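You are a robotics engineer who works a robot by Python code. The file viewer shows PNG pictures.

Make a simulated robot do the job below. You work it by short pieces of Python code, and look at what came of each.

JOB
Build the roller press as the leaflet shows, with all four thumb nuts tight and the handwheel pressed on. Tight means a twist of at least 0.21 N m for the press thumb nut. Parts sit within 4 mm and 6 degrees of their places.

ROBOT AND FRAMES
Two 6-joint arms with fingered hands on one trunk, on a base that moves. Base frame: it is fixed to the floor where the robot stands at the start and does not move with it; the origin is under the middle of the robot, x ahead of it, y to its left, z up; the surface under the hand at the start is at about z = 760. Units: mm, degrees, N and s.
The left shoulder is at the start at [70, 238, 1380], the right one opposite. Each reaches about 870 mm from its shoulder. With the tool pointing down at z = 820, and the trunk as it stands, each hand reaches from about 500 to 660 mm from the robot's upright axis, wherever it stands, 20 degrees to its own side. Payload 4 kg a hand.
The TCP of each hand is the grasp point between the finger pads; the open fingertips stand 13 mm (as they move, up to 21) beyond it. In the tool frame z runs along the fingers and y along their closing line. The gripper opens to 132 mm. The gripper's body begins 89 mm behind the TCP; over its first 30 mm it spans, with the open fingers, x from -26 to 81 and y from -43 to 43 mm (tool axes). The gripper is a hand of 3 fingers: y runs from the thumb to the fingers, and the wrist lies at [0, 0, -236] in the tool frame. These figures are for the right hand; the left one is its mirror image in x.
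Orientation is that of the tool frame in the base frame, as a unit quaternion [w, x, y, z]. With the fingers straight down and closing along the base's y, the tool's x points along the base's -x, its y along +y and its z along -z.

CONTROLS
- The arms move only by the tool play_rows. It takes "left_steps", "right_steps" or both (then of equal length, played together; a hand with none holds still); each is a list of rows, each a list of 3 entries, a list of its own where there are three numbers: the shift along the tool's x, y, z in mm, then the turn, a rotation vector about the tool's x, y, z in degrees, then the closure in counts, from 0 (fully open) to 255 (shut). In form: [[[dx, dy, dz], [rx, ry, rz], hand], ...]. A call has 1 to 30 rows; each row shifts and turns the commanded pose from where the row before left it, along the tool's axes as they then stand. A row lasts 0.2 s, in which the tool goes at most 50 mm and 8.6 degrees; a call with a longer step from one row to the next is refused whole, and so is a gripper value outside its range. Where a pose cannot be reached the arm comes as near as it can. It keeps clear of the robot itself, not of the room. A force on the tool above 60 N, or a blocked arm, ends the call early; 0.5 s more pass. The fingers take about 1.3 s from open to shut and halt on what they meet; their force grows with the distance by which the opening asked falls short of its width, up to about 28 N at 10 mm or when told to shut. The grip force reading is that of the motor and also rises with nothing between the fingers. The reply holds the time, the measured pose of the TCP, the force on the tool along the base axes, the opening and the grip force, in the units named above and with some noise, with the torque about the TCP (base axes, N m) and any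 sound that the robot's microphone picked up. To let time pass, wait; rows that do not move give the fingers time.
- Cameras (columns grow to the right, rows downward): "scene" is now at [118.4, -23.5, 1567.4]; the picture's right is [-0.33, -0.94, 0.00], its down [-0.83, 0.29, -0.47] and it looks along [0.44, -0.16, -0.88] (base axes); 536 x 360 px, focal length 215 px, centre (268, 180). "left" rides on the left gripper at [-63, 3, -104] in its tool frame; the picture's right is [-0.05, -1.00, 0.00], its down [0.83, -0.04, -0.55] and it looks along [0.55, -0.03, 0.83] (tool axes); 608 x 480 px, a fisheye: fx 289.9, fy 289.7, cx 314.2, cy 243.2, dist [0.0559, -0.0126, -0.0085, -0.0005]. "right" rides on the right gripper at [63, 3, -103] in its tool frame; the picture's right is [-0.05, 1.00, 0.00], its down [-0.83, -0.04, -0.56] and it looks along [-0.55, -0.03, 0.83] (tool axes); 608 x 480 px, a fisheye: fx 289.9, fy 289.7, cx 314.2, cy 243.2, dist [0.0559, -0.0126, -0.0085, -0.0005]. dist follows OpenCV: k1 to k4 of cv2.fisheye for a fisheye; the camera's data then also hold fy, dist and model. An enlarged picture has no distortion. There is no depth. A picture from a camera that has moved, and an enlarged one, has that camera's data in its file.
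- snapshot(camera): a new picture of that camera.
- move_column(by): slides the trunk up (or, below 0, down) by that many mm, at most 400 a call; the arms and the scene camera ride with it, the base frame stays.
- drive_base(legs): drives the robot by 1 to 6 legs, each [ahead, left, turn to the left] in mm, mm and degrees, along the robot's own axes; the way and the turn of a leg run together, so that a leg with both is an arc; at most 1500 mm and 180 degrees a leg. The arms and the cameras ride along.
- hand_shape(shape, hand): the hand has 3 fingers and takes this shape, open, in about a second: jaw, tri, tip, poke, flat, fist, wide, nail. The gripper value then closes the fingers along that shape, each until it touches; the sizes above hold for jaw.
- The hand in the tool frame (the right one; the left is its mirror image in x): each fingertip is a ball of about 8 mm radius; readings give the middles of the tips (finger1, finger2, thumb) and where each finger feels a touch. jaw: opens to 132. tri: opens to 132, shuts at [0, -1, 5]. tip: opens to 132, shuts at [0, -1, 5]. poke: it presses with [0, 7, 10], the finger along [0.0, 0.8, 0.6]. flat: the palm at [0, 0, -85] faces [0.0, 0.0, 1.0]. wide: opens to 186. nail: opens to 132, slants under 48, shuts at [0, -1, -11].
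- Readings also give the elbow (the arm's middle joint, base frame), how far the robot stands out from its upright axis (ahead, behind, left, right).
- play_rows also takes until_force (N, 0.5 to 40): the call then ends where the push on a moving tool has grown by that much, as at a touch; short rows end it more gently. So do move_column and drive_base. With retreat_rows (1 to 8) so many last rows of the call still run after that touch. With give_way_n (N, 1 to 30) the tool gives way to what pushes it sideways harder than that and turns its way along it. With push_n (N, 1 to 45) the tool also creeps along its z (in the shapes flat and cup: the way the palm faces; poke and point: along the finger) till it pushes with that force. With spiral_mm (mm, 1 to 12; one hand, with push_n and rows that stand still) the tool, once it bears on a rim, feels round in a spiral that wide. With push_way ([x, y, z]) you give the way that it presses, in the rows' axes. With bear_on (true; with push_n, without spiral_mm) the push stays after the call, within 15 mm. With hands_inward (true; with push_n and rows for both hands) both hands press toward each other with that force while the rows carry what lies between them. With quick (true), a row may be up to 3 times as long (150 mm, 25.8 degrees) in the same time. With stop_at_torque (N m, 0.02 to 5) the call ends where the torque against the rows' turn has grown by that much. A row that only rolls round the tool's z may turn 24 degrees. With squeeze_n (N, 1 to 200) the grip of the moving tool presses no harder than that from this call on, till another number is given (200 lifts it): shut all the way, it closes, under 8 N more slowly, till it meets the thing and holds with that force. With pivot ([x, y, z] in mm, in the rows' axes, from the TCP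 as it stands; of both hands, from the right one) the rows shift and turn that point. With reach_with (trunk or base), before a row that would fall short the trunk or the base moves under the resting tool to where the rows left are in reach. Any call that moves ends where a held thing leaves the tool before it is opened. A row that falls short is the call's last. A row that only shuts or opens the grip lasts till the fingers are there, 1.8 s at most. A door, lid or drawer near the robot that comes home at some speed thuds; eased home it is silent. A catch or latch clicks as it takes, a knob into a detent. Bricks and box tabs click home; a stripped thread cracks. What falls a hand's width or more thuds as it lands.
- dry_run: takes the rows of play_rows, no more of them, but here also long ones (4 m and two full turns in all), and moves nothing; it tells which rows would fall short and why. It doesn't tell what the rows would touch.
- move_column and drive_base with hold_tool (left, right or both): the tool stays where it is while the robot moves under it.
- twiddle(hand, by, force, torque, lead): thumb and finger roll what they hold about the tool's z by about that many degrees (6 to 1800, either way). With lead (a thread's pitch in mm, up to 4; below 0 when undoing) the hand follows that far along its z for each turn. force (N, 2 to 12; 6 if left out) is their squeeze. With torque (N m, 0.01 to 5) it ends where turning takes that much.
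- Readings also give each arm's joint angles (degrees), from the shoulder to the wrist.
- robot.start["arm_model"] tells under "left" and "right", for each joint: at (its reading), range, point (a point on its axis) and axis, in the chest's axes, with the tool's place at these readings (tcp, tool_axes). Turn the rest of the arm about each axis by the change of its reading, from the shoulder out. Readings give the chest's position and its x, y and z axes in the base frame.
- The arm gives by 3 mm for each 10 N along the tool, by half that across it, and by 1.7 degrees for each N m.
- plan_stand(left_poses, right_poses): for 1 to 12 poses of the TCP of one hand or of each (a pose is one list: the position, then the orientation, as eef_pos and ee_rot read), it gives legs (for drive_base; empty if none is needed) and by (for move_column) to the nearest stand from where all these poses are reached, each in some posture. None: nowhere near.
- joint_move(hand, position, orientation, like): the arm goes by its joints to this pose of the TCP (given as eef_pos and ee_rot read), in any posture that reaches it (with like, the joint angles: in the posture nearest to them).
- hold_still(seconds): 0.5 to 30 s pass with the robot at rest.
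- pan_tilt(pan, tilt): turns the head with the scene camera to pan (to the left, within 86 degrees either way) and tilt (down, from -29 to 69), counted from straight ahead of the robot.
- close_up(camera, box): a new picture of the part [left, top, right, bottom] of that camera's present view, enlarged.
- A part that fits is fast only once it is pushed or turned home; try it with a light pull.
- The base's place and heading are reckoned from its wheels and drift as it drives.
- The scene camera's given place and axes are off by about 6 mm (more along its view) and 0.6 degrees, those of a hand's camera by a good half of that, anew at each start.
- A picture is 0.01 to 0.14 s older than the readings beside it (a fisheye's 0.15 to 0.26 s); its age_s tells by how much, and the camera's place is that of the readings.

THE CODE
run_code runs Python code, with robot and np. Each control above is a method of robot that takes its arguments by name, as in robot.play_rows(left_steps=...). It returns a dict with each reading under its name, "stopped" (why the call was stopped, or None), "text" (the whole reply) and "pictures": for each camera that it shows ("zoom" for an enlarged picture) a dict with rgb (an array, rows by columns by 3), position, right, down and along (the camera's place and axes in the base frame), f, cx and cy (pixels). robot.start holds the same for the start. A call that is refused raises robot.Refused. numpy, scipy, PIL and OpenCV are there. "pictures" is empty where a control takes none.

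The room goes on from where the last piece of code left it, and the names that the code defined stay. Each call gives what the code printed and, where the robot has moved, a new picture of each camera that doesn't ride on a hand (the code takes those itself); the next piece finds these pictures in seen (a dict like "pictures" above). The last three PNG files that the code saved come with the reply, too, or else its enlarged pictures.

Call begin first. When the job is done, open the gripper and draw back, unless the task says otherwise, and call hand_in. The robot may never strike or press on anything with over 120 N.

Request:
begin()

```text
The code runs in /workdir/runs/start0.
t: 0.0
left_eef_pos: [656.9, 237.9, 943.5]
left_ee_rot: [0.0, 0.001, 1.0, 0.001]
left_wrist_force: [-0.1, -0.1, -0.2]
left_ft_torque: [0.03, 0.0, 0.02]
left_width: 132.2
left_grip_force: 0.0
left_shape: jaw
left_fingertips: [[-12.4, 74.5, 5.1], [12.0, 75.0, 5.1], [-0.4, -74.7, 3.9]]
left_joint angles: [50.8, 0.0, 0.0, 41.4, 0.0, -92.1, 90.0]
left_elbow: [337.6, 234.9, 1201.0]
right_eef_pos: [391.9, -337.7, 1094.1]
right_ee_rot: [-0.001, 0.0, 1.0, 0.001]
right_wrist_force: [-0.2, -0.2, -0.7]
right_ft_torque: [-0.01, 0.01, -0.03]
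right_width: 132.0
right_grip_force: 0.1
right_shape: jaw
right_fingertips: [[11.9, 73.6, 5.1], [-11.8, 74.2, 5.6], [-0.1, -75.1, 4.5]]
right_joint angles: [-30.1, 140.4, 0.0, 126.9, -67.3, 36.6, 129.9]
right_elbow: [217.8, -443.7, 1575.9]
trunk travel left (down, up): [-825.0, 115.0]
robot x, y, heading: [-3.6, -2.4, 0.0]
stands out: [744.0, 235.0, 320.0, 520.0]
chest position: [4.1, -0.3, 1379.3]
chest axes: [[1.0, 0.0, -0.003], [0.0, 1.0, 0.0006], [0.003, -0.0006, 1.0]]
head pan, tilt: [-19.6, 61.7]
at 0 s; pictures: scene
```

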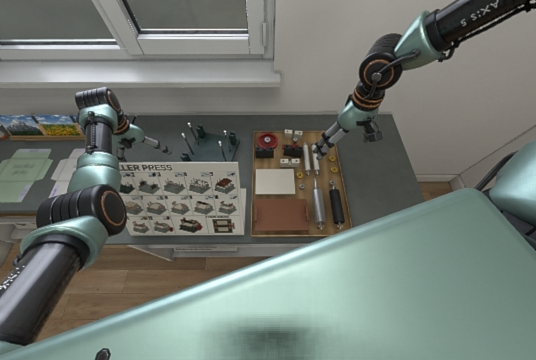

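```python
from PIL import Image
import json
def save(p,name):
    Image.fromarray(p['rgb']).save(name)
print({k:v for k,v in robot.start.items() if k not in('pictures','text')})
r=robot.close_up(camera='scene',box=[110,150,260,250]); save(r['pictures']['zoom'],'a.png')
print({k:(v if k!='rgb' else v.shape) for k,v in r['pictures']['zoom'].items()})
r=robot.close_up(camera='scene',box=[240,120,360,245]); save(r['pictures']['zoom'],'b.png')
r=robot.close_up(camera='scene',box=[160,110,260,175]); save(r['pictures']['zoom'],'c.png')
```

```text
{'stopped': None, 't': 0.0, 'left_eef_pos': [656.9, 237.9, 943.5], 'left_ee_rot': [0.0, 0.001, 1.0, 0.001], 'left_wrist_force': [-0.1, -0.1, -0.2], 'left_ft_torque': [0.03, 0.0, 0.02], 'left_width': 132.2, 'left_grip_force': 0.0, 'left_shape': 'jaw', 'left_fingertips': [[-12.4, 74.5, 5.1], [12.0, 75.0, 5.1], [-0.4, -74.7, 3.9]], 'left_joint angles': [50.8, 0.0, 0.0, 41.4, 0.0, -92.1, 90.0], 'left_elbow': [337.6, 234.9, 1201.0], 'right_eef_pos': [391.9, -337.7, 1094.1], 'right_ee_rot': [-0.001, 0.0, 1.0, 0.001], 'right_wrist_force': [-0.2, -0.2, -0.7], 'right_ft_torque': [-0.01, 0.01, -0.03], 'right_width': 132.0, 'right_grip_force': 0.1, 'right_shape': 'jaw', 'right_fingertips': [[11.9, 73.6, 5.1], [-11.8, 74.2, 5.6], [-0.1, -75.1, 4.5]], 'right_joint angles': [-30.1, 140.4, 0.0, 126.9, -67.3, 36.6, 129.9], 'right_elbow': [217.8, -443.7, 1575.9], 'trunk travel left (down, up)': [-825.0, 115.0], 'robot x, y, heading': [-3.6, -2.4, 0.0], 'stands out': [744.0, 235.0, 320.0, 520.0], 'chest position': [4.1, -0.3, 1379.3], 'chest axes': [[1.0, 0.0, -0.003], [0.0, 1.0, 0.0006], [0.003, -0.0006, 1.0]], 'head pan, tilt': [-19.6, 61.7], 'arm_model': {'left': {'at': [50.76, -0.02, 0.0, 41.44, -0.04, -92.1, 89.96], 'range': [[-66.0, 170.0], [-23.0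, 147.0], [0.0, 0.0], [2.0, 144.0], [-164.0, 164.0], [-115.0, 115.0], [-172.0, 172.0]], 'point': [[65.8, 168.7, 0.5], [65.8, 238.5, 0.5], [140.5, 238.5, -60.1], [333.6, 238.3, -178.3], [435.7, 238.3, -204.0], [650.0, 238.2, -195.1], [650.3, 238.2, -250.1]], 'axis': [[0.0, -1.0, 0.0006], [0.6302, 0.0005, 0.7765], [0.0, 0.0, 0.0], [-0.0002, -1.0, 0.0008], [-0.9991, 0.0002, -0.0415], [-0.0002, -1.0, 0.0001], [-0.0048, 0.0001, 1.0]], 'slides': [False, False, False, False, False, False, False], 'tcp': [651.2, 238.2, -431.4], 'tool_axes': [[-1.0, 0.0009, -0.0048], [0.0009, 1.0, -0.0001], [0.0048, -0.0001, -1.0]]}, 'right': {'at': [-30.14, 140.4, 0.0, 126.94, -67.33, 36.58, 129.89], 'range': [[-66.0, 170.0], [-23.0, 147.0], [0.0, 0.0], [2.0, 144.0], [-164.0, 164.0], [-115.0, 115.0], [-172.0, 172.0]], 'point': [[65.8, -167.0, 0.7], [65.8, -236.8, 0.8], [102.8, -298.1, 65.0], [215.1, -441.0, 199.9], [286.5, -417.6, 126.1], [385.4, -335.5, -45.6], [385.6, -335.5, -100.6]], 'axis': [[0.0, -1.0, 0.0006], [-0.8663, 0.0003, 0.4995], [0.0, 0.0, 0.0], [0.3183, 0.7709, 0.5517], [0.4611, 0.3826, -0.8007], [-0.6416, 0.7671, -0.0029], [0.0049, 0.0003, -1.0]], 'slides': [False, False, False, False, False, False, False], 'tcp': [386.5, -335.5, -282.0], 'tool_axes': [[-1.0, -0.0004, -0.0049], [-0.0004, 1.0, 0.0003], [0.0049, 0.0003, -1.0]]}}}
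{'position': array([ 118.4,  -23.5, 1567.4]), 'right': array([-3.347e-01, -9.423e-01,  4.000e-04]), 'down': array([-0.8308,  0.2949, -0.472 ]), 'along': array([ 0.4446, -0.1583, -0.8816]), 'f': 768.3, 'cx': 564.6, 'cy': 108.5, 'age_s': 0.041, 'rgb': (360, 536, 3)}
at 0 s; pictures: a.png, b.png, c.png
```

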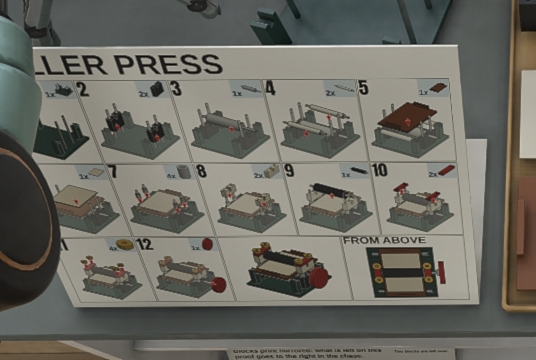

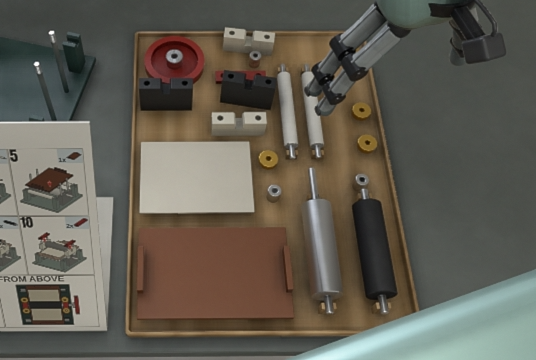

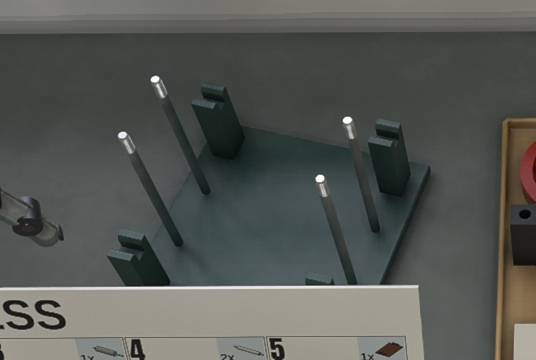

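```python
r=robot.snapshot(camera='left'); save(r['pictures']['left'],'a.png')
print({k:(v if k!='rgb' else v.shape) for k,v in r['pictures']['left'].items()})
r=robot.snapshot(camera='right'); save(r['pictures']['right'],'b.png')
print({k:(v if k!='rgb' else v.shape) for k,v in r['pictures']['right'].items()})
r=robot.close_up(camera='scene',box=[160,200,250,260]); save(r['pictures']['zoom'],'c.png')
```

```text
{'position': array([ 721.9,  240.8, 1047.4]), 'right': array([ 5.190e-02, -9.987e-01, -6.000e-04]), 'down': array([-0.8311, -0.0436,  0.5545]), 'along': array([-0.5537, -0.0283, -0.8322]), 'f': 289.9, 'cx': 314.2, 'cy': 243.2, 'fy': 289.7, 'dist': array([ 0.0559, -0.0126, -0.0085, -0.0005]), 'model': 'fisheye', 'age_s': 0.219, 'rgb': (480, 608, 3)}
{'position': array([ 331.2, -334.5, 1198.8]), 'right': array([0.0521, 0.9987, 0.0025]), 'down': array([ 0.8311, -0.0448,  0.5543]), 'along': array([ 0.5536, -0.0268, -0.8323]), 'f': 289.9, 'cx': 314.2, 'cy': 243.2, 'fy': 289.7, 'dist': array([ 0.0559, -0.0126, -0.0085, -0.0005]), 'model': 'fisheye', 'age_s': 0.165, 'rgb': (480, 608, 3)}
at 0 s; pictures: a.png, b.png, c.png
```

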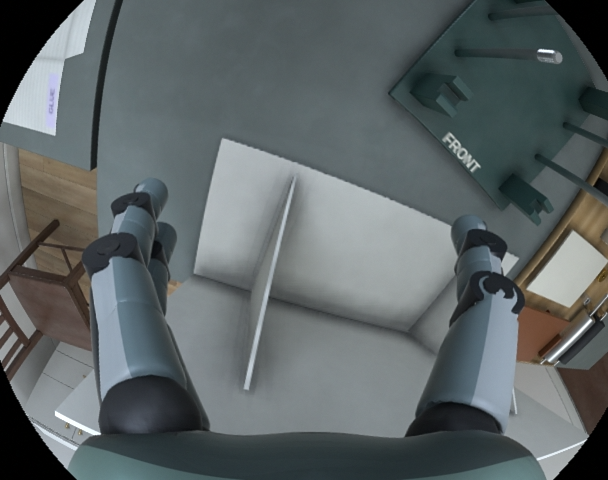

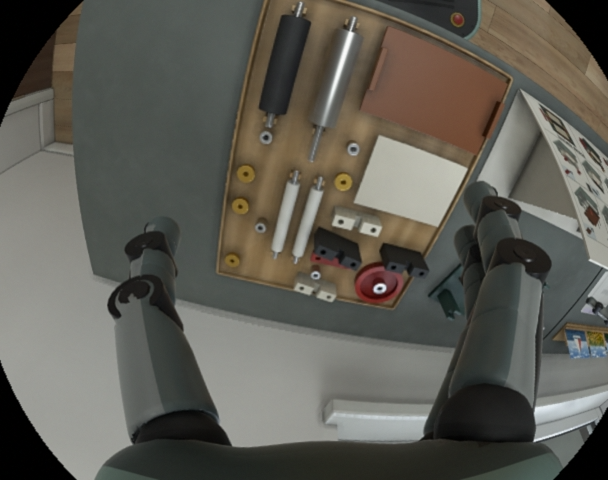

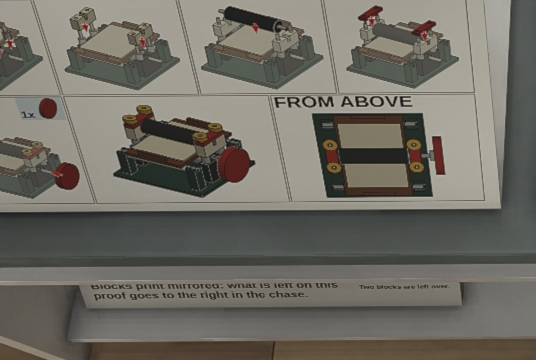

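```python
import numpy as np, cv2
from scipy.spatial.transform import Rotation as Rot
np.set_printoptions(precision=2,suppress=True,linewidth=150)
S=dict(robot.start)
def upd(r):
    global S
    for k,v in r.items():
        if k not in('pictures',): S[k]=v
    return r
def q2R(q): return Rot.from_quat([q[1],q[2],q[3],q[0]]).as_matrix()
def R2q(R):
    q=Rot.from_matrix(R).as_quat(); return [float(q[3]),float(q[0]),float(q[1]),float(q[2])]
def pose(h): return np.array(S[h+'_eef_pos'],float), q2R(S[h+'_ee_rot'])
def ray(p,u,v):
    x=(u-p['cx'])/p['f']; y=(v-p['cy'])/p.get('fy',p['f'])
    if p.get('model')=='fisheye':
        td=np.hypot(x,y); k=p['dist']; th=td
        for _ in range(20):
            f=th*(1+k[0]*th**2+k[1]*th**4+k[2]*th**6+k[3]*th**8)-td
            df=1+3*k[0]*th**2+5*k[1]*th**4+7*k[2]*th**6+9*k[3]*th**8
            th-=f/df
        s=np.sin(th)/td if td>1e-9 else 1
        d=np.array(p['right'])*x*s+np.array(p['down'])*y*s+np.array(p['along'])*np.cos(th)
    else:
        d=np.array(p['right'])*x+np.array(p['down'])*y+np.array(p['along'])
    return np.array(p['position'],float), d/np.linalg.norm(d)
def onz(p,u,v,z):
    o,d=ray(p,u,v); return o+d*(z-o[2])/d[2]
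def proj(p,X):
    X=np.array(X,float)-np.array(p['position'])
    x,y,z=X@np.array(p['right']),X@np.array(p['down']),X@np.array(p['along'])
    if p.get('model')=='fisheye':
        r=np.hypot(x,y); th=np.arctan2(r,z); k=p['dist']
        td=th*(1+k[0]*th**2+k[1]*th**4+k[2]*th**6+k[3]*th**8)
        s=td/r if r>1e-9 else 0
        return np.array([p['cx']+p['f']*x*s,p['cy']+p['fy']*y*s])
    return np.array([p['cx']+p['f']*x/z,p['cy']+p.get('fy',p['f'])*y/z])
def tri(rays):
    A=np.zeros((3,3));b=np.zeros(3)
    for o,d in rays:
        M=np.eye(3)-np.outer(d,d);A+=M;b+=M@o
    X=np.linalg.solve(A,b)
    return X,[float(np.linalg.norm(np.cross(X-o,d))) for o,d in rays]
def zoom(cam,box):
    return robot.close_up(camera=cam,box=[float(b) for b in box])['pictures']['zoom']
def snap(cam): return robot.snapshot(camera=cam)['pictures'][cam]
def up(p,name,s=2):
    im=Image.fromarray(p['rgb'] if isinstance(p,dict) else p); im.resize((int(im.width*s),int(im.height*s)),Image.LANCZOS).save(name)
z1=zoom('scene',[115,165,204,225]); up(z1,'a.png')
z2=zoom('scene',[165,165,254,225]); up(z2,'b.png')
z3=zoom('scene',[125,190,214,250]); up(z3,'c.png')
sc=snap('scene')
for uv in [(252,131),(322,131),(355,235),(252,237),(245,235),(130,236),(180,122),(240,140)]:
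    print(uv,onz(sc,*uv,760))
```

```text
(252, 131) [ 805.63 -185.58  760.  ]
(322, 131) [ 692.06 -505.67  760.  ]
(355, 235) [ 196.25 -397.45  760.  ]
(252, 237) [318.29 -31.51 760.  ]
(245, 235) [334.17  -9.05 760.  ]
(130, 236) [474.4  397.02 760.  ]
(180, 122) [980.68 134.71 760.  ]
(240, 140) [ 772.14 -115.49  760.  ]
at 0 s; pictures: a.png, b.png, c.png
```

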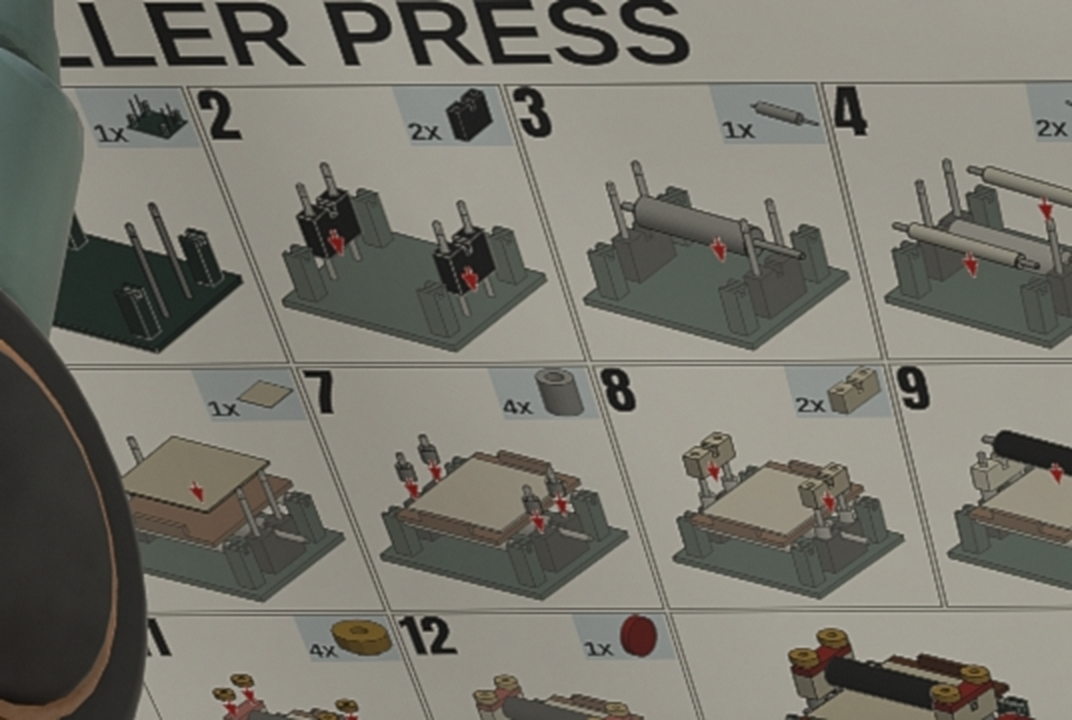

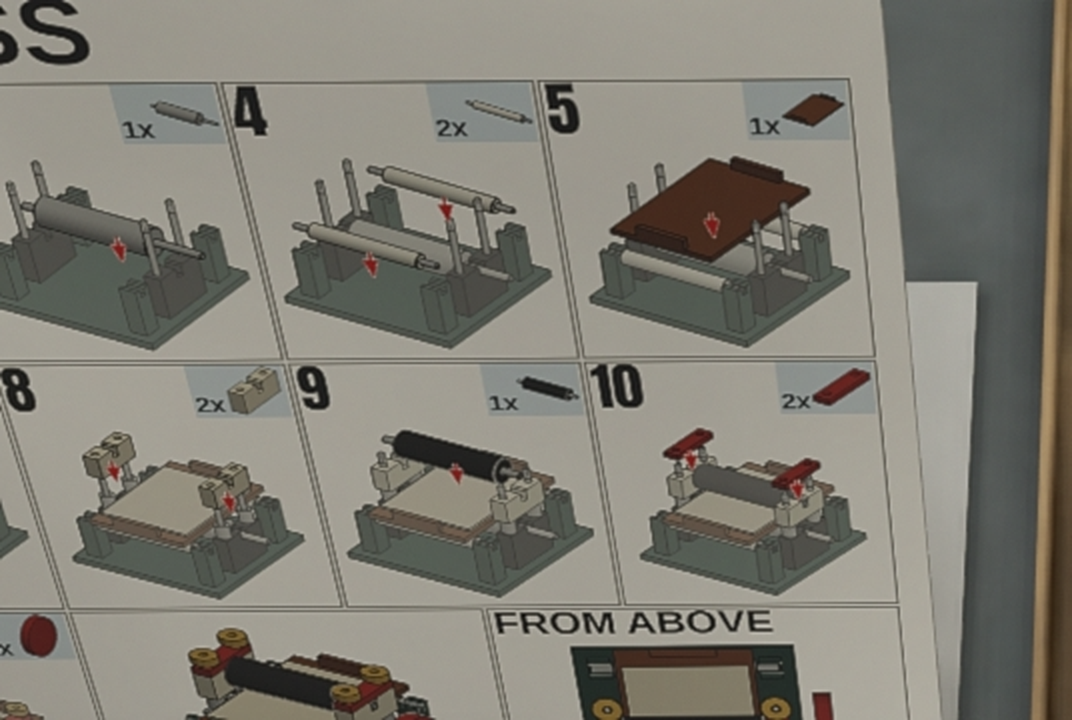

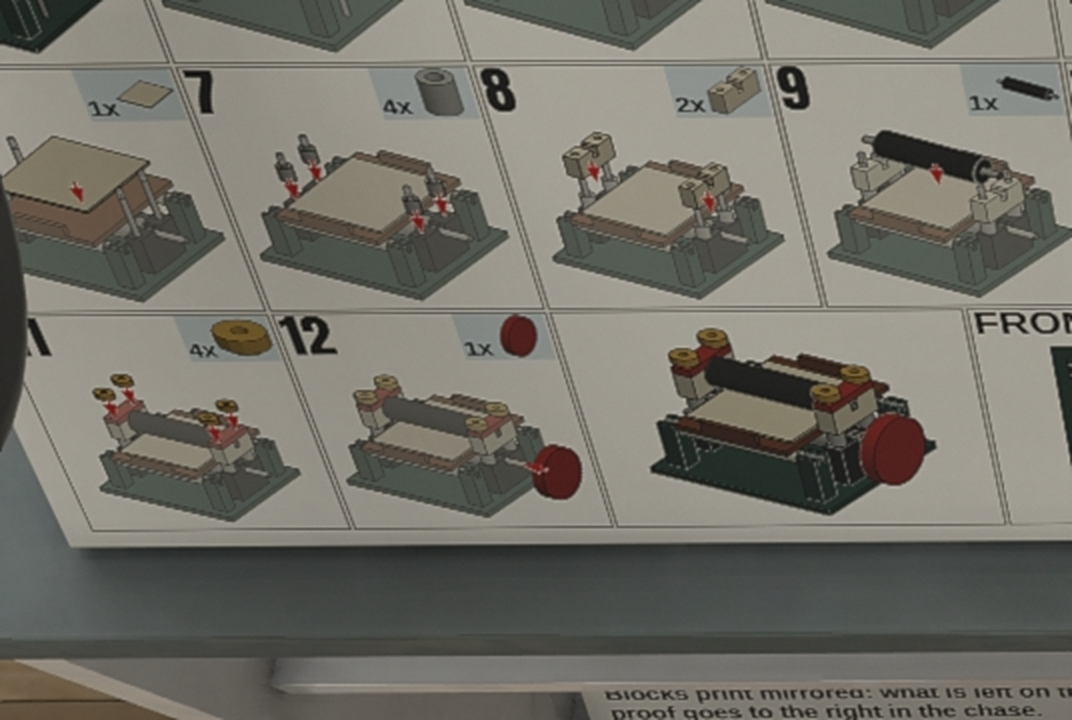

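```python
z1=zoom('right',[210,150,440,330]); up(z1,'a.png')
z2=zoom('right',[230,0,520,200]); up(z2,'b.png')
z3=zoom('left',[370,0,608,250]); up(z3,'c.png')
print({k:(v if k!='rgb' else v.shape) for k,v in z1.items()})
```

```text
{'position': array([ 331.2, -334.5, 1198.8]), 'right': array([0.05, 1.  , 0.  ]), 'down': array([ 0.83, -0.04,  0.55]), 'along': array([ 0.55, -0.03, -0.83]), 'f': 708.8, 'cx': 272.5, 'cy': 312.9, 'age_s': 0.165, 'rgb': (608, 608, 3)}
at 0 s; pictures: a.png, b.png, c.png
```

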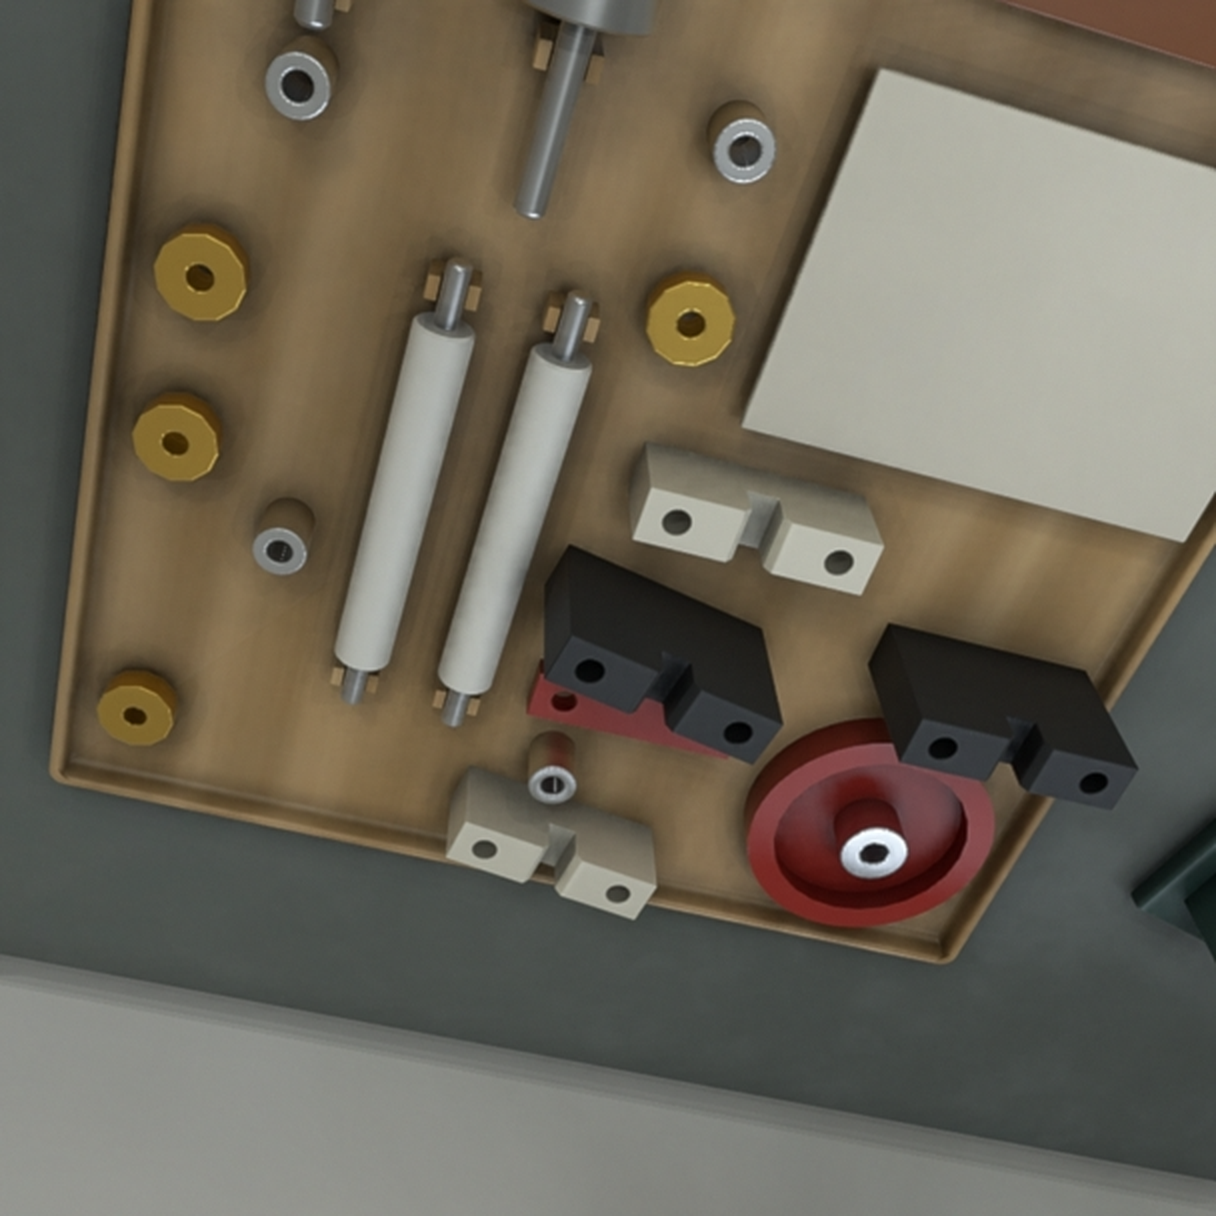

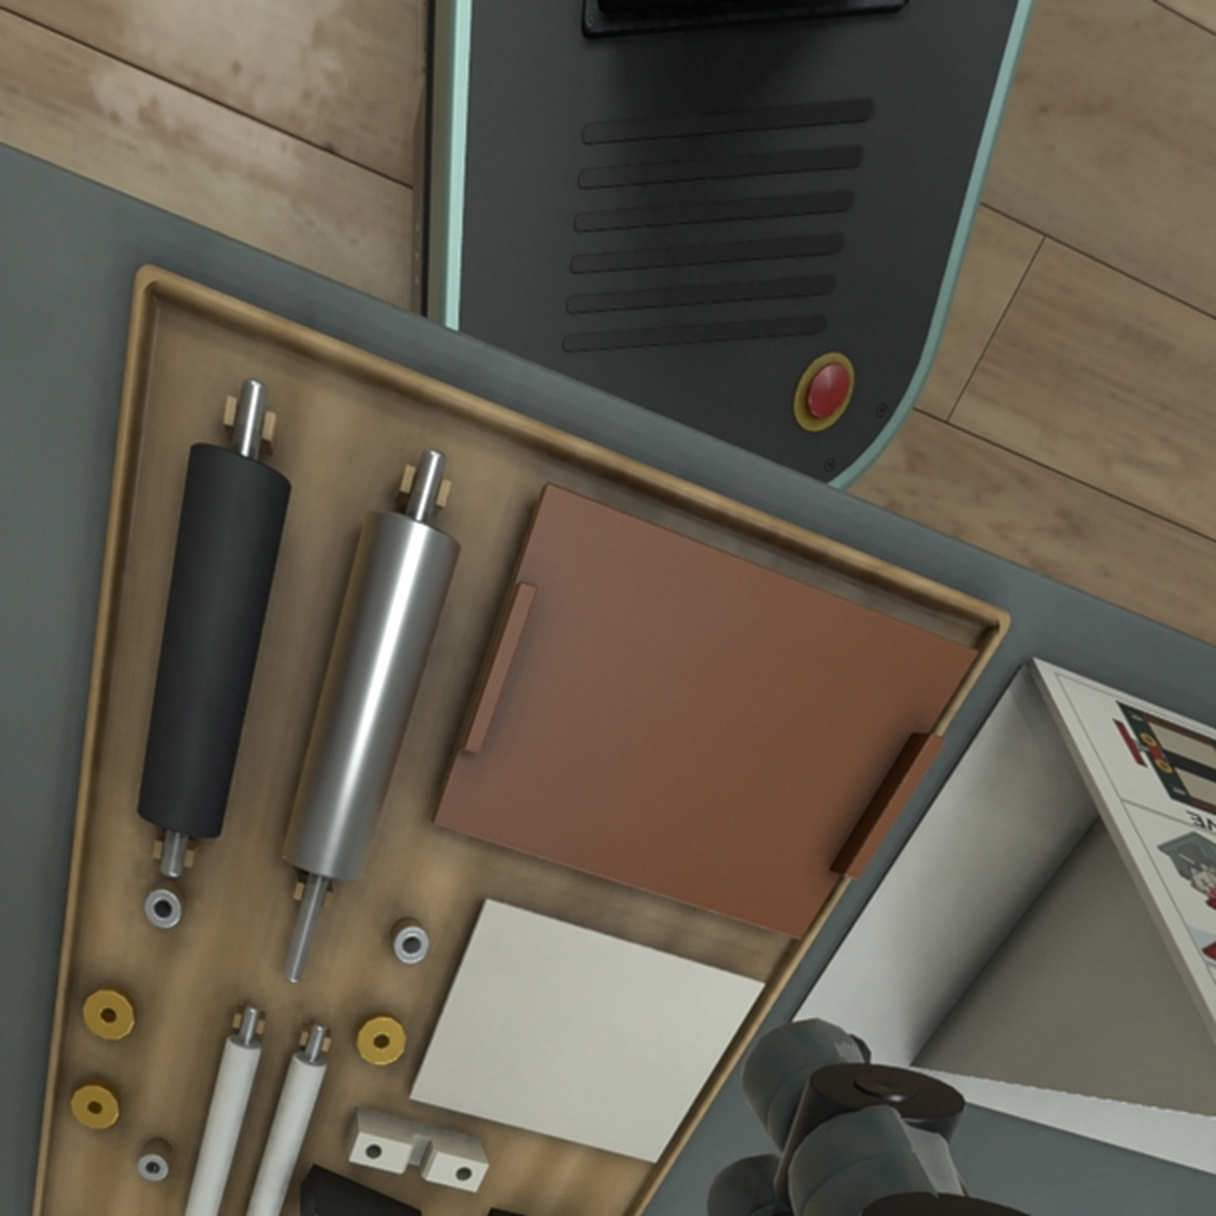

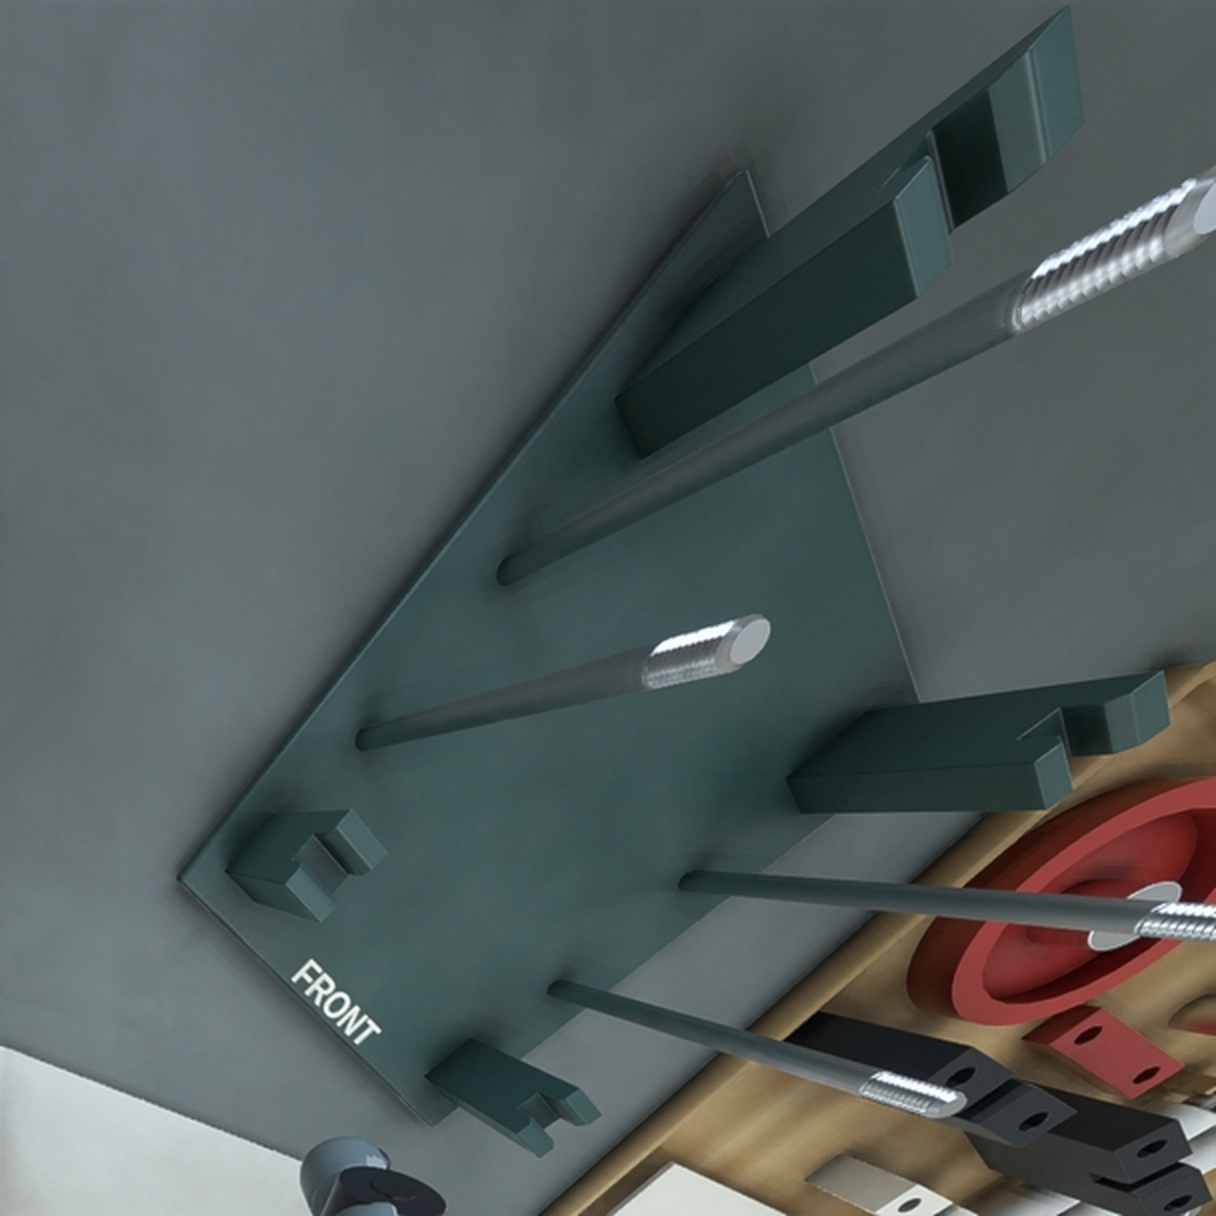

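```python
AM=robot.start['arm_model']
def fk_c(h,q,pts=False):
    m=AM[h]; R=np.eye(3); t=np.zeros(3); P=[]
    for i in range(7):
        p=np.array(m['point'][i]); a=np.array(m['axis'][i])
        P.append(R@p+t)
        if np.linalg.norm(a)<.5: continue
        Ri=Rot.from_rotvec(a/np.linalg.norm(a)*np.radians(q[i]-m['at'][i])).as_matrix()
        t=R@(p-Ri@p)+t; R=R@Ri
    X=R@np.array(m['tcp'])+t; Rt=R@np.array(m['tool_axes']).T
    return (X,Rt,P) if pts else (X,Rt)
def chest(): return np.array(S['chest position']),np.array(S['chest axes']).T
from scipy.optimize import least_squares
IDX=[0,1,3,4,5,6]
def ik(h,X,R,q0,ch=None):
    c,C=ch if ch is not None else chest()
    Xc=C.T@(np.array(X)-c); Rc=C.T@R
    rg=np.array(AM[h]['range'])[IDX]
    def f(v):
        q=np.zeros(7);q[IDX]=v;x,r=fk_c(h,q)
        return np.r_[x-Xc,200*Rot.from_matrix(r@Rc.T).as_rotvec()]
    v0=np.clip(np.array(q0,float)[IDX],rg[:,0]+.01,rg[:,1]-.01)
    s=least_squares(f,v0,bounds=(rg[:,0],rg[:,1]),max_nfev=60)
    q=np.zeros(7);q[IDX]=s.x
    return q,float(np.linalg.norm(s.fun))
def Rz(a): return Rot.from_euler('z',a,degrees=True).as_matrix()
def Rax(ax,a): 
    ax=np.array(ax,float);return Rot.from_rotvec(ax/np.linalg.norm(ax)*np.radians(a)).as_matrix()
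RD=np.diag([-1.,1,-1])
def Rdown(yaw): return Rz(yaw)@RD
GR={'left':0,'right':0}
def mkrows(p0,R0,p1,R1,g,step=40,astep=7,n=None):
    d=np.array(p1,float)-p0; rv=Rot.from_matrix(R0.T@R1).as_rotvec()
    if n is None: n=max(1,int(np.ceil(max(np.linalg.norm(d)/step,np.degrees(np.linalg.norm(rv))/astep))))
    rows=[];R=R0.copy();dR=Rot.from_rotvec(rv/n).as_matrix()
    for i in range(n):
        rows.append([(R.T@d/n).tolist(),np.degrees(rv/n).tolist(),int(g)]);R=R@dR
    return rows
def brief(h,r=None):
    p,R=pose(h)
    print(h,'t',S['t'],'pos',p,'yaw %.1f'%np.degrees(np.arctan2(-R[0,1],R[1,1])),'z',R[:,2].round(3).tolist(),'F',S[h+'_wrist_force'],'T',S[h+'_ft_torque'],'w',S[h+'_width'],'gf',S[h+'_grip_force'],'stop',S.get('stopped'))
def play(h,rows,**kw):
    r=None
    for i in range(0,len(rows),30):
        r=upd(robot.play_rows(**{h+'_steps':rows[i:i+30]},**kw))
        if r['stopped']: break
    GR[h]=rows[-1][2]
    return r
def goto(h,p=None,R=None,g=None,step=40,astep=7,quiet=False,**kw):
    p0,R0=pose(h)
    p=p0 if p is None else np.array(p,float); R=R0 if R is None else R
    g=GR[h] if g is None else g
    r=play(h,mkrows(p0,R0,p,R,g,step,astep),**kw)
    if not quiet: brief(h)
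    return r
for h in('left','right'):
    c,C=chest();x,r=fk_c(h,S[h+'_joint angles']);print(C@x+c,S[h+'_eef_pos'])
L0=z3
zs=zoom('scene',[160,110,260,175])
for nm,a,b in [('FL top',(748,640),(122,135)),('FL foot',(363,741),(178,243)),('BL foot',(506,573),(206,191)),('BR foot',(688,881),(375,230)),('FR top',(955,1102),(320,179))]:
    print(nm,tri([ray(L0,a[0]/2,a[1]/2),ray(zs,*b)]))
print(onz(L0,180/2,878/2,763),onz(L0,433/2,1123/2,763),onz(L0,745/2,172/2,763))
```

```text
[654.13 238.25 946.28] [656.9, 237.9, 943.5]
[ 390.14 -335.8  1096.23] [391.9, -337.7, 1094.1]
FL top (array([758.24, 106.24, 903.88]), [1.0085925718789805, 1.0085925718791493])
FL foot (array([756.87, 107.3 , 768.07]), [1.3825566725153242, 1.3825566725151146])
BL foot (array([804.36,  74.79, 766.26]), [1.3734840747669939, 1.3734840747670674])
BR foot (array([716.57, -53.03, 767.01]), [0.02979989509676721, 0.029799895096855336])
FR top (array([671.3 , -22.13, 903.65]), [0.09236227730818068, 0.09236227730833395])
[705.94 168.53 763.  ] [594.44   0.9  763.  ] [881.64  49.04 763.  ]
at 0 s; pictures: 015_zoom.png
```

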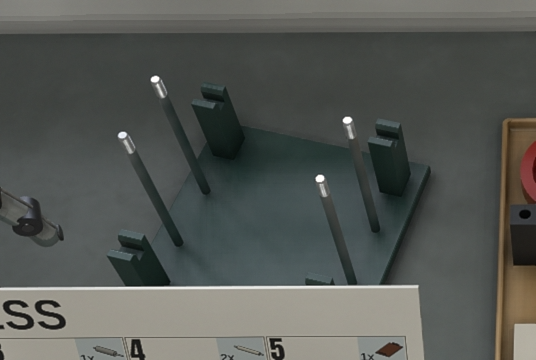

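```python
p,R=pose('left')
goto('left',p+[0,0,120])
goto('left',[600,380,1120])
pl=snap('left');up(pl,'a.png')
print(S['left_joint angles'],S['chest position'])
z1=zoom('scene',[100,155,189,245]); up(z1,'b.png')
```

```text
left t 1.8 pos [ 656.   239.  1063.9] yaw -0.1 z [0.0, 0.002, -1.0] F [0.5, -1.4, -0.9] T [0.0, -0.03, 0.01] w 132.2 gf 0.1 stop None
left t 2.7 pos [ 640.6  278.4 1078.9] yaw -0.1 z [0.0, 0.0, -1.0] F [-0.1, -0.4, 0.7] T [-0.02, -0.03, -0.01] w 132.2 gf 0.2 stop None
[52.1, 4.8, 0.0, 63.6, 3.2, -115.7, 87.6] [4.0, -0.1, 1379.3]
at 3 s; pictures: scene, a.png, b.png
```

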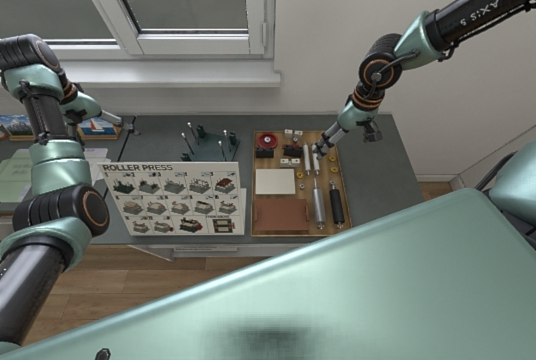

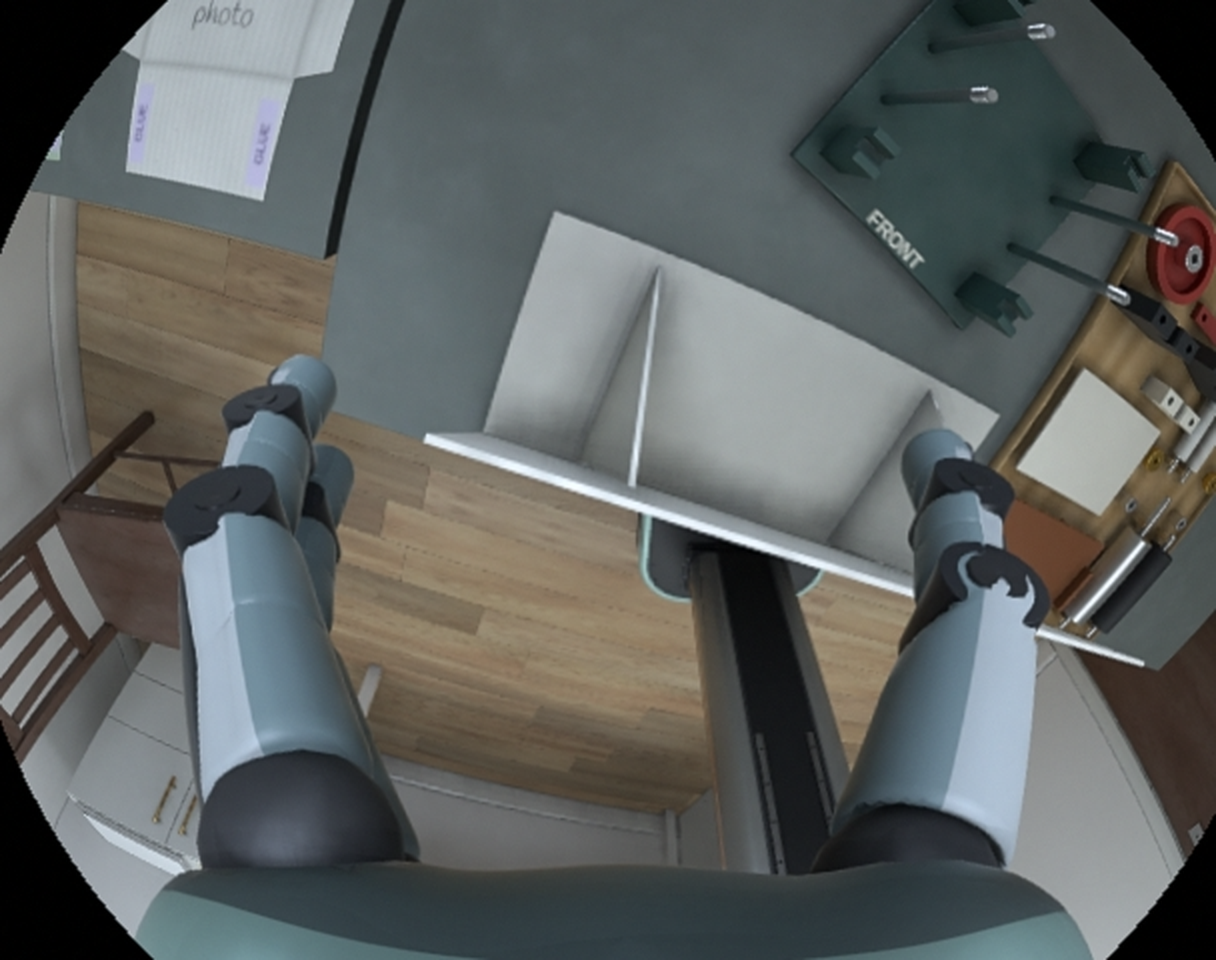

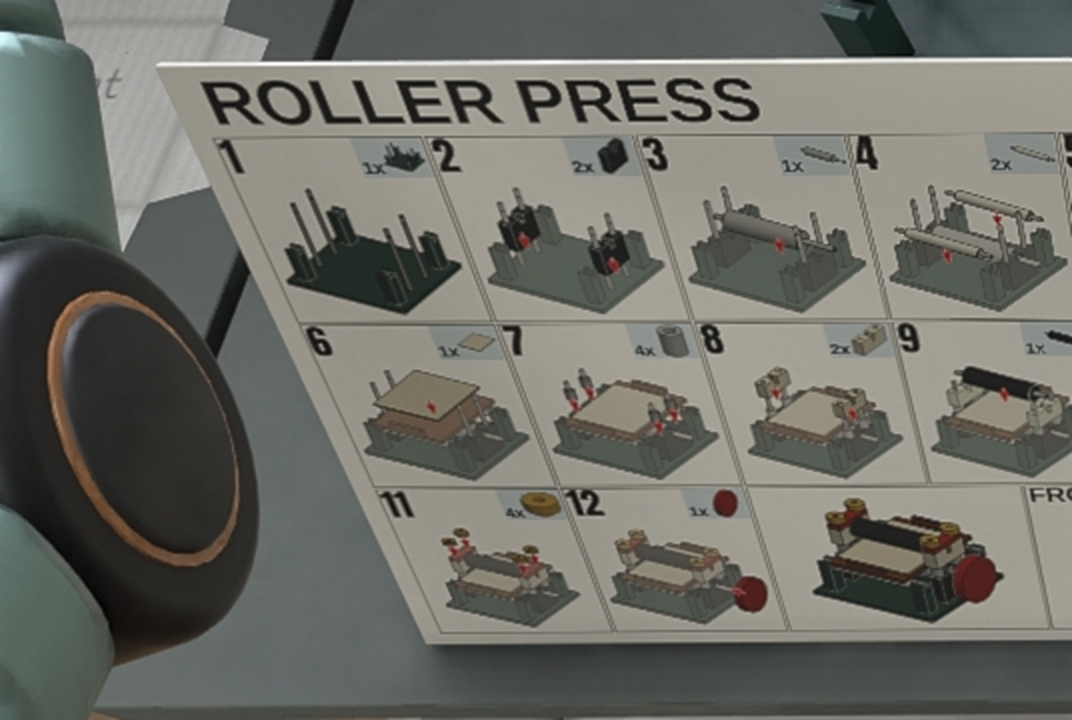

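```python
print(S['text'])
sc=snap('scene')
print(tri([ray(pl,427/2,438/2),ray(z1,158/2,65/2)]))
print(tri([ray(pl,1143/2,663/2),ray(sc,237,162)]))
print(onz(pl,556/2,212/2,762),onz(pl,998/2,413/2,762),onz(z1,427/2,643/2,762))
TH=-19.6
def T2W(n,l,z=0): return Rz(TH)@np.array([n,l,z])
def W2T(p): return Rz(-TH)@np.array(p,float)
# posture branches for right arm
seeds={'up':[-30,140,0,127,-67,36,130],'down':[50,0,0,41,0,-92,-90],'side':[60,70,0,80,-80,-70,0],'side2':[20,100,0,90,-70,50,100]}
for nm,s in seeds.items():
    print(nm,ik('right',[550,-238,820],Rdown(0),s))
```

```text
t: 2.7
left_eef_pos: [640.6, 278.4, 1078.9]
left_ee_rot: [0.0, 0.001, 1.0, 0.0]
left_wrist_force: [-0.1, -0.4, 0.7]
left_ft_torque: [-0.02, -0.03, -0.01]
left_width: 132.2
left_grip_force: 0.2
left_shape: jaw
left_fingertips: [[-12.4, 74.5, 5.1], [12.0, 75.0, 5.1], [-0.4, -74.7, 3.9]]
left_joint angles: [52.1, 4.8, 0.0, 63.6, 3.2, -115.7, 87.6]
left_elbow: [342.0, 263.8, 1208.1]
left hand out of reach, approached as far as the arm can: row 2 (row 2: joint 5 at its end (1 is at the shoulder); short by 21.0 mm and 0.0 degrees)
right_eef_pos: [393.2, -336.4, 1093.7]
right_ee_rot: [-0.001, 0.0, 1.0, 0.001]
right_wrist_force: [0.2, -0.8, -0.8]
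right_ft_torque: [0.02, -0.04, -0.02]
right_width: 132.0
right_grip_force: 0.1
right_shape: jaw
right_fingertips: [[11.9, 73.6, 5.1], [-11.8, 74.2, 5.6], [-0.1, -75.1, 4.5]]
right_joint angles: [-30.2, 140.5, 0.0, 126.9, -67.1, 36.5, 129.7]
right_elbow: [222.1, -440.1, 1579.6]
left joints allow a turn about the tool's z of: [260.0, -80.0]
trunk travel left (down, up): [-825.0, 115.0]
robot x, y, heading: [-3.6, -2.4, 0.0]
stands out: [728.0, 235.0, 361.0, 519.0]
chest position: [4.0, -0.1, 1379.3]
chest axes: [[1.0, -0.0001, -0.003], [0.0001, 1.0, 0.0005], [0.003, -0.0005, 1.0]]
head pan, tilt: [-19.6, 61.7]
(array([ 615.67,  340.72, 1025.69]), [0.5802635667199286, 0.5802635667199629])
(array([ 481.48,  -53.28, 1022.44]), [0.8196676393691477, 0.819667639369165])
[651.72 329.98 762.  ] [520.8  -61.69 762.  ] [474.76 392.82 762.  ]
up (array([-66.  , 147.  ,   0.  , 105.45, -91.62,  -7.95, 150.75]), 179.31394847142286)
down (array([ 25.91,   0.1 ,   0.  ,  60.78,   0.09, -86.7 , -90.05]), 2.0821425875153166e-13)
side (array([  1.63, -20.07,   0.  , 107.77, -35.83, -95.05, 172.  ]), 346.2127059524575)
side2 (array([  24.75,    6.09,    0.  ,   61.51, -164.  ,   85.77,   86.37]), 37.70611805978103)
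at 3 s; pictures: none, as the robot has not moved
```

```python
def msgs(r):
    for ln in r['text'].split('\n'):
        k=ln.split(':')[0]
        if k.startswith(('left_','right_')) and not ('touch' in ln or 'feel' in ln): continue
        if k in('t','trunk travel left (down, up)','robot x, y, heading','stands out','chest position','chest axes','head pan, tilt'): continue
        if 'joints allow' in k: continue
        print('  !',ln)
_upd=upd
def upd(r):
    for k,v in r.items():
        if k!='pictures': S[k]=v
    msgs(r); return r
upd(robot.move_column(by=110))
upd(robot.drive_base(legs=[[-550,0,0]]))
upd(robot.pan_tilt(pan=-5,tilt=45))
brief('left');brief('right');print(S['robot x, y, heading'])
sc=snap('scene');up(sc,'a.png')
```

```text
left t 9.1 pos [ 100.2  278.4 1187.8] yaw -0.5 z [0.0, 0.002, -1.0] F [-0.4, -0.6, 0.1] T [0.01, -0.01, 0.01] w 132.2 gf 0.0 stop None
right t 9.1 pos [-151.  -334.5 1203.3] yaw -0.2 z [0.0, 0.002, -1.0] F [0.3, 0.4, -0.1] T [0.02, -0.05, -0.01] w 132.0 gf 0.1 stop None
[-541.5, 2.7, -0.2]
at 9 s; pictures: scene, a.png
```

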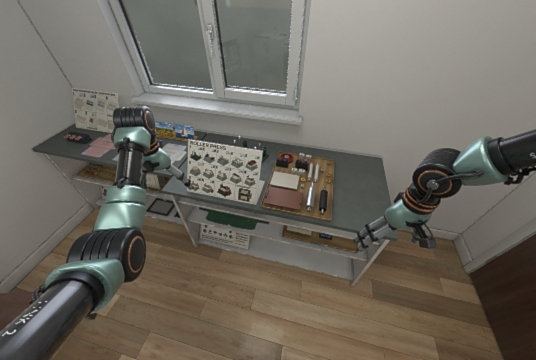

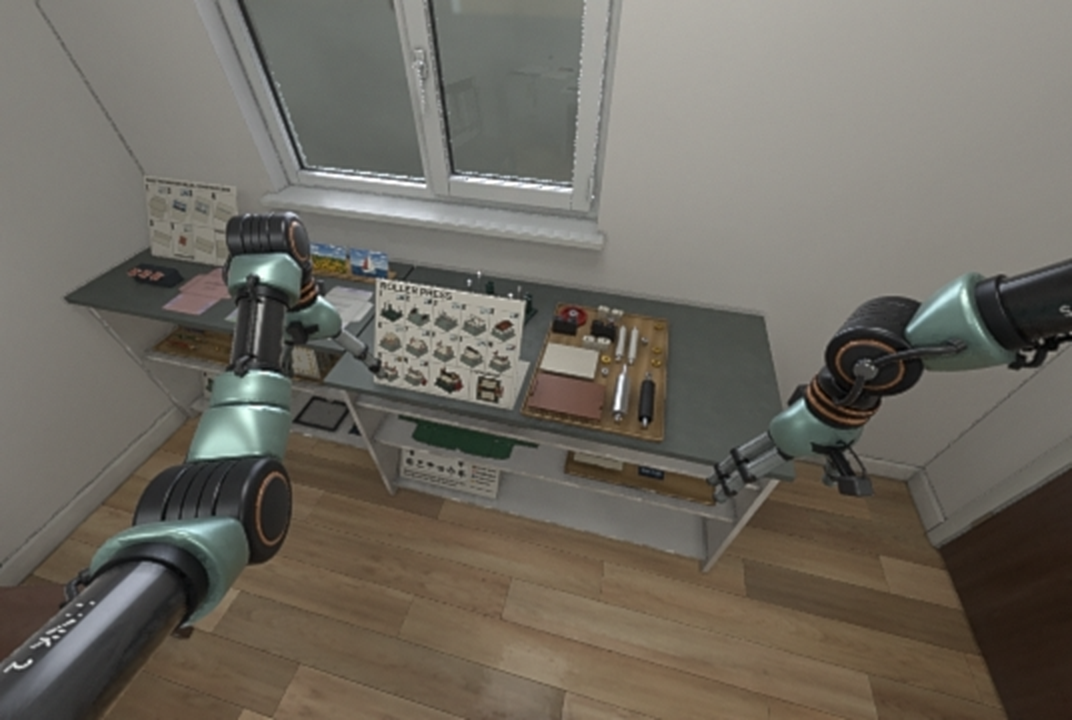

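```python
for uv,z in [((392,494),0),((706,572),0),((400,484),60),((700,558),60),((325,382),760),((795,475),760),((766,314),760)]:
    print(uv,W2T(onz(sc,uv[0]/2,uv[1]/2,z)))
z=zoom('scene',[170,190,400,300]);up(z,'a.png')
pl=snap('left');up(pl,'b.png')
print(S['stands out'])
```

```text
(392, 494) [332.88 674.13   0.  ]
(706, 572) [ 335.83 -614.48    0.  ]
(400, 484) [357.11 634.4   60.  ]
(700, 558) [ 355.98 -577.44   60.  ]
(325, 382) [289.81 669.56 760.  ]
(795, 475) [ 302.68 -617.78  760.  ]
(766, 314) [ 943.63 -623.34  760.  ]
[728.0, 253.0, 361.0, 520.0]
at 9 s; pictures: a.png, b.png
```

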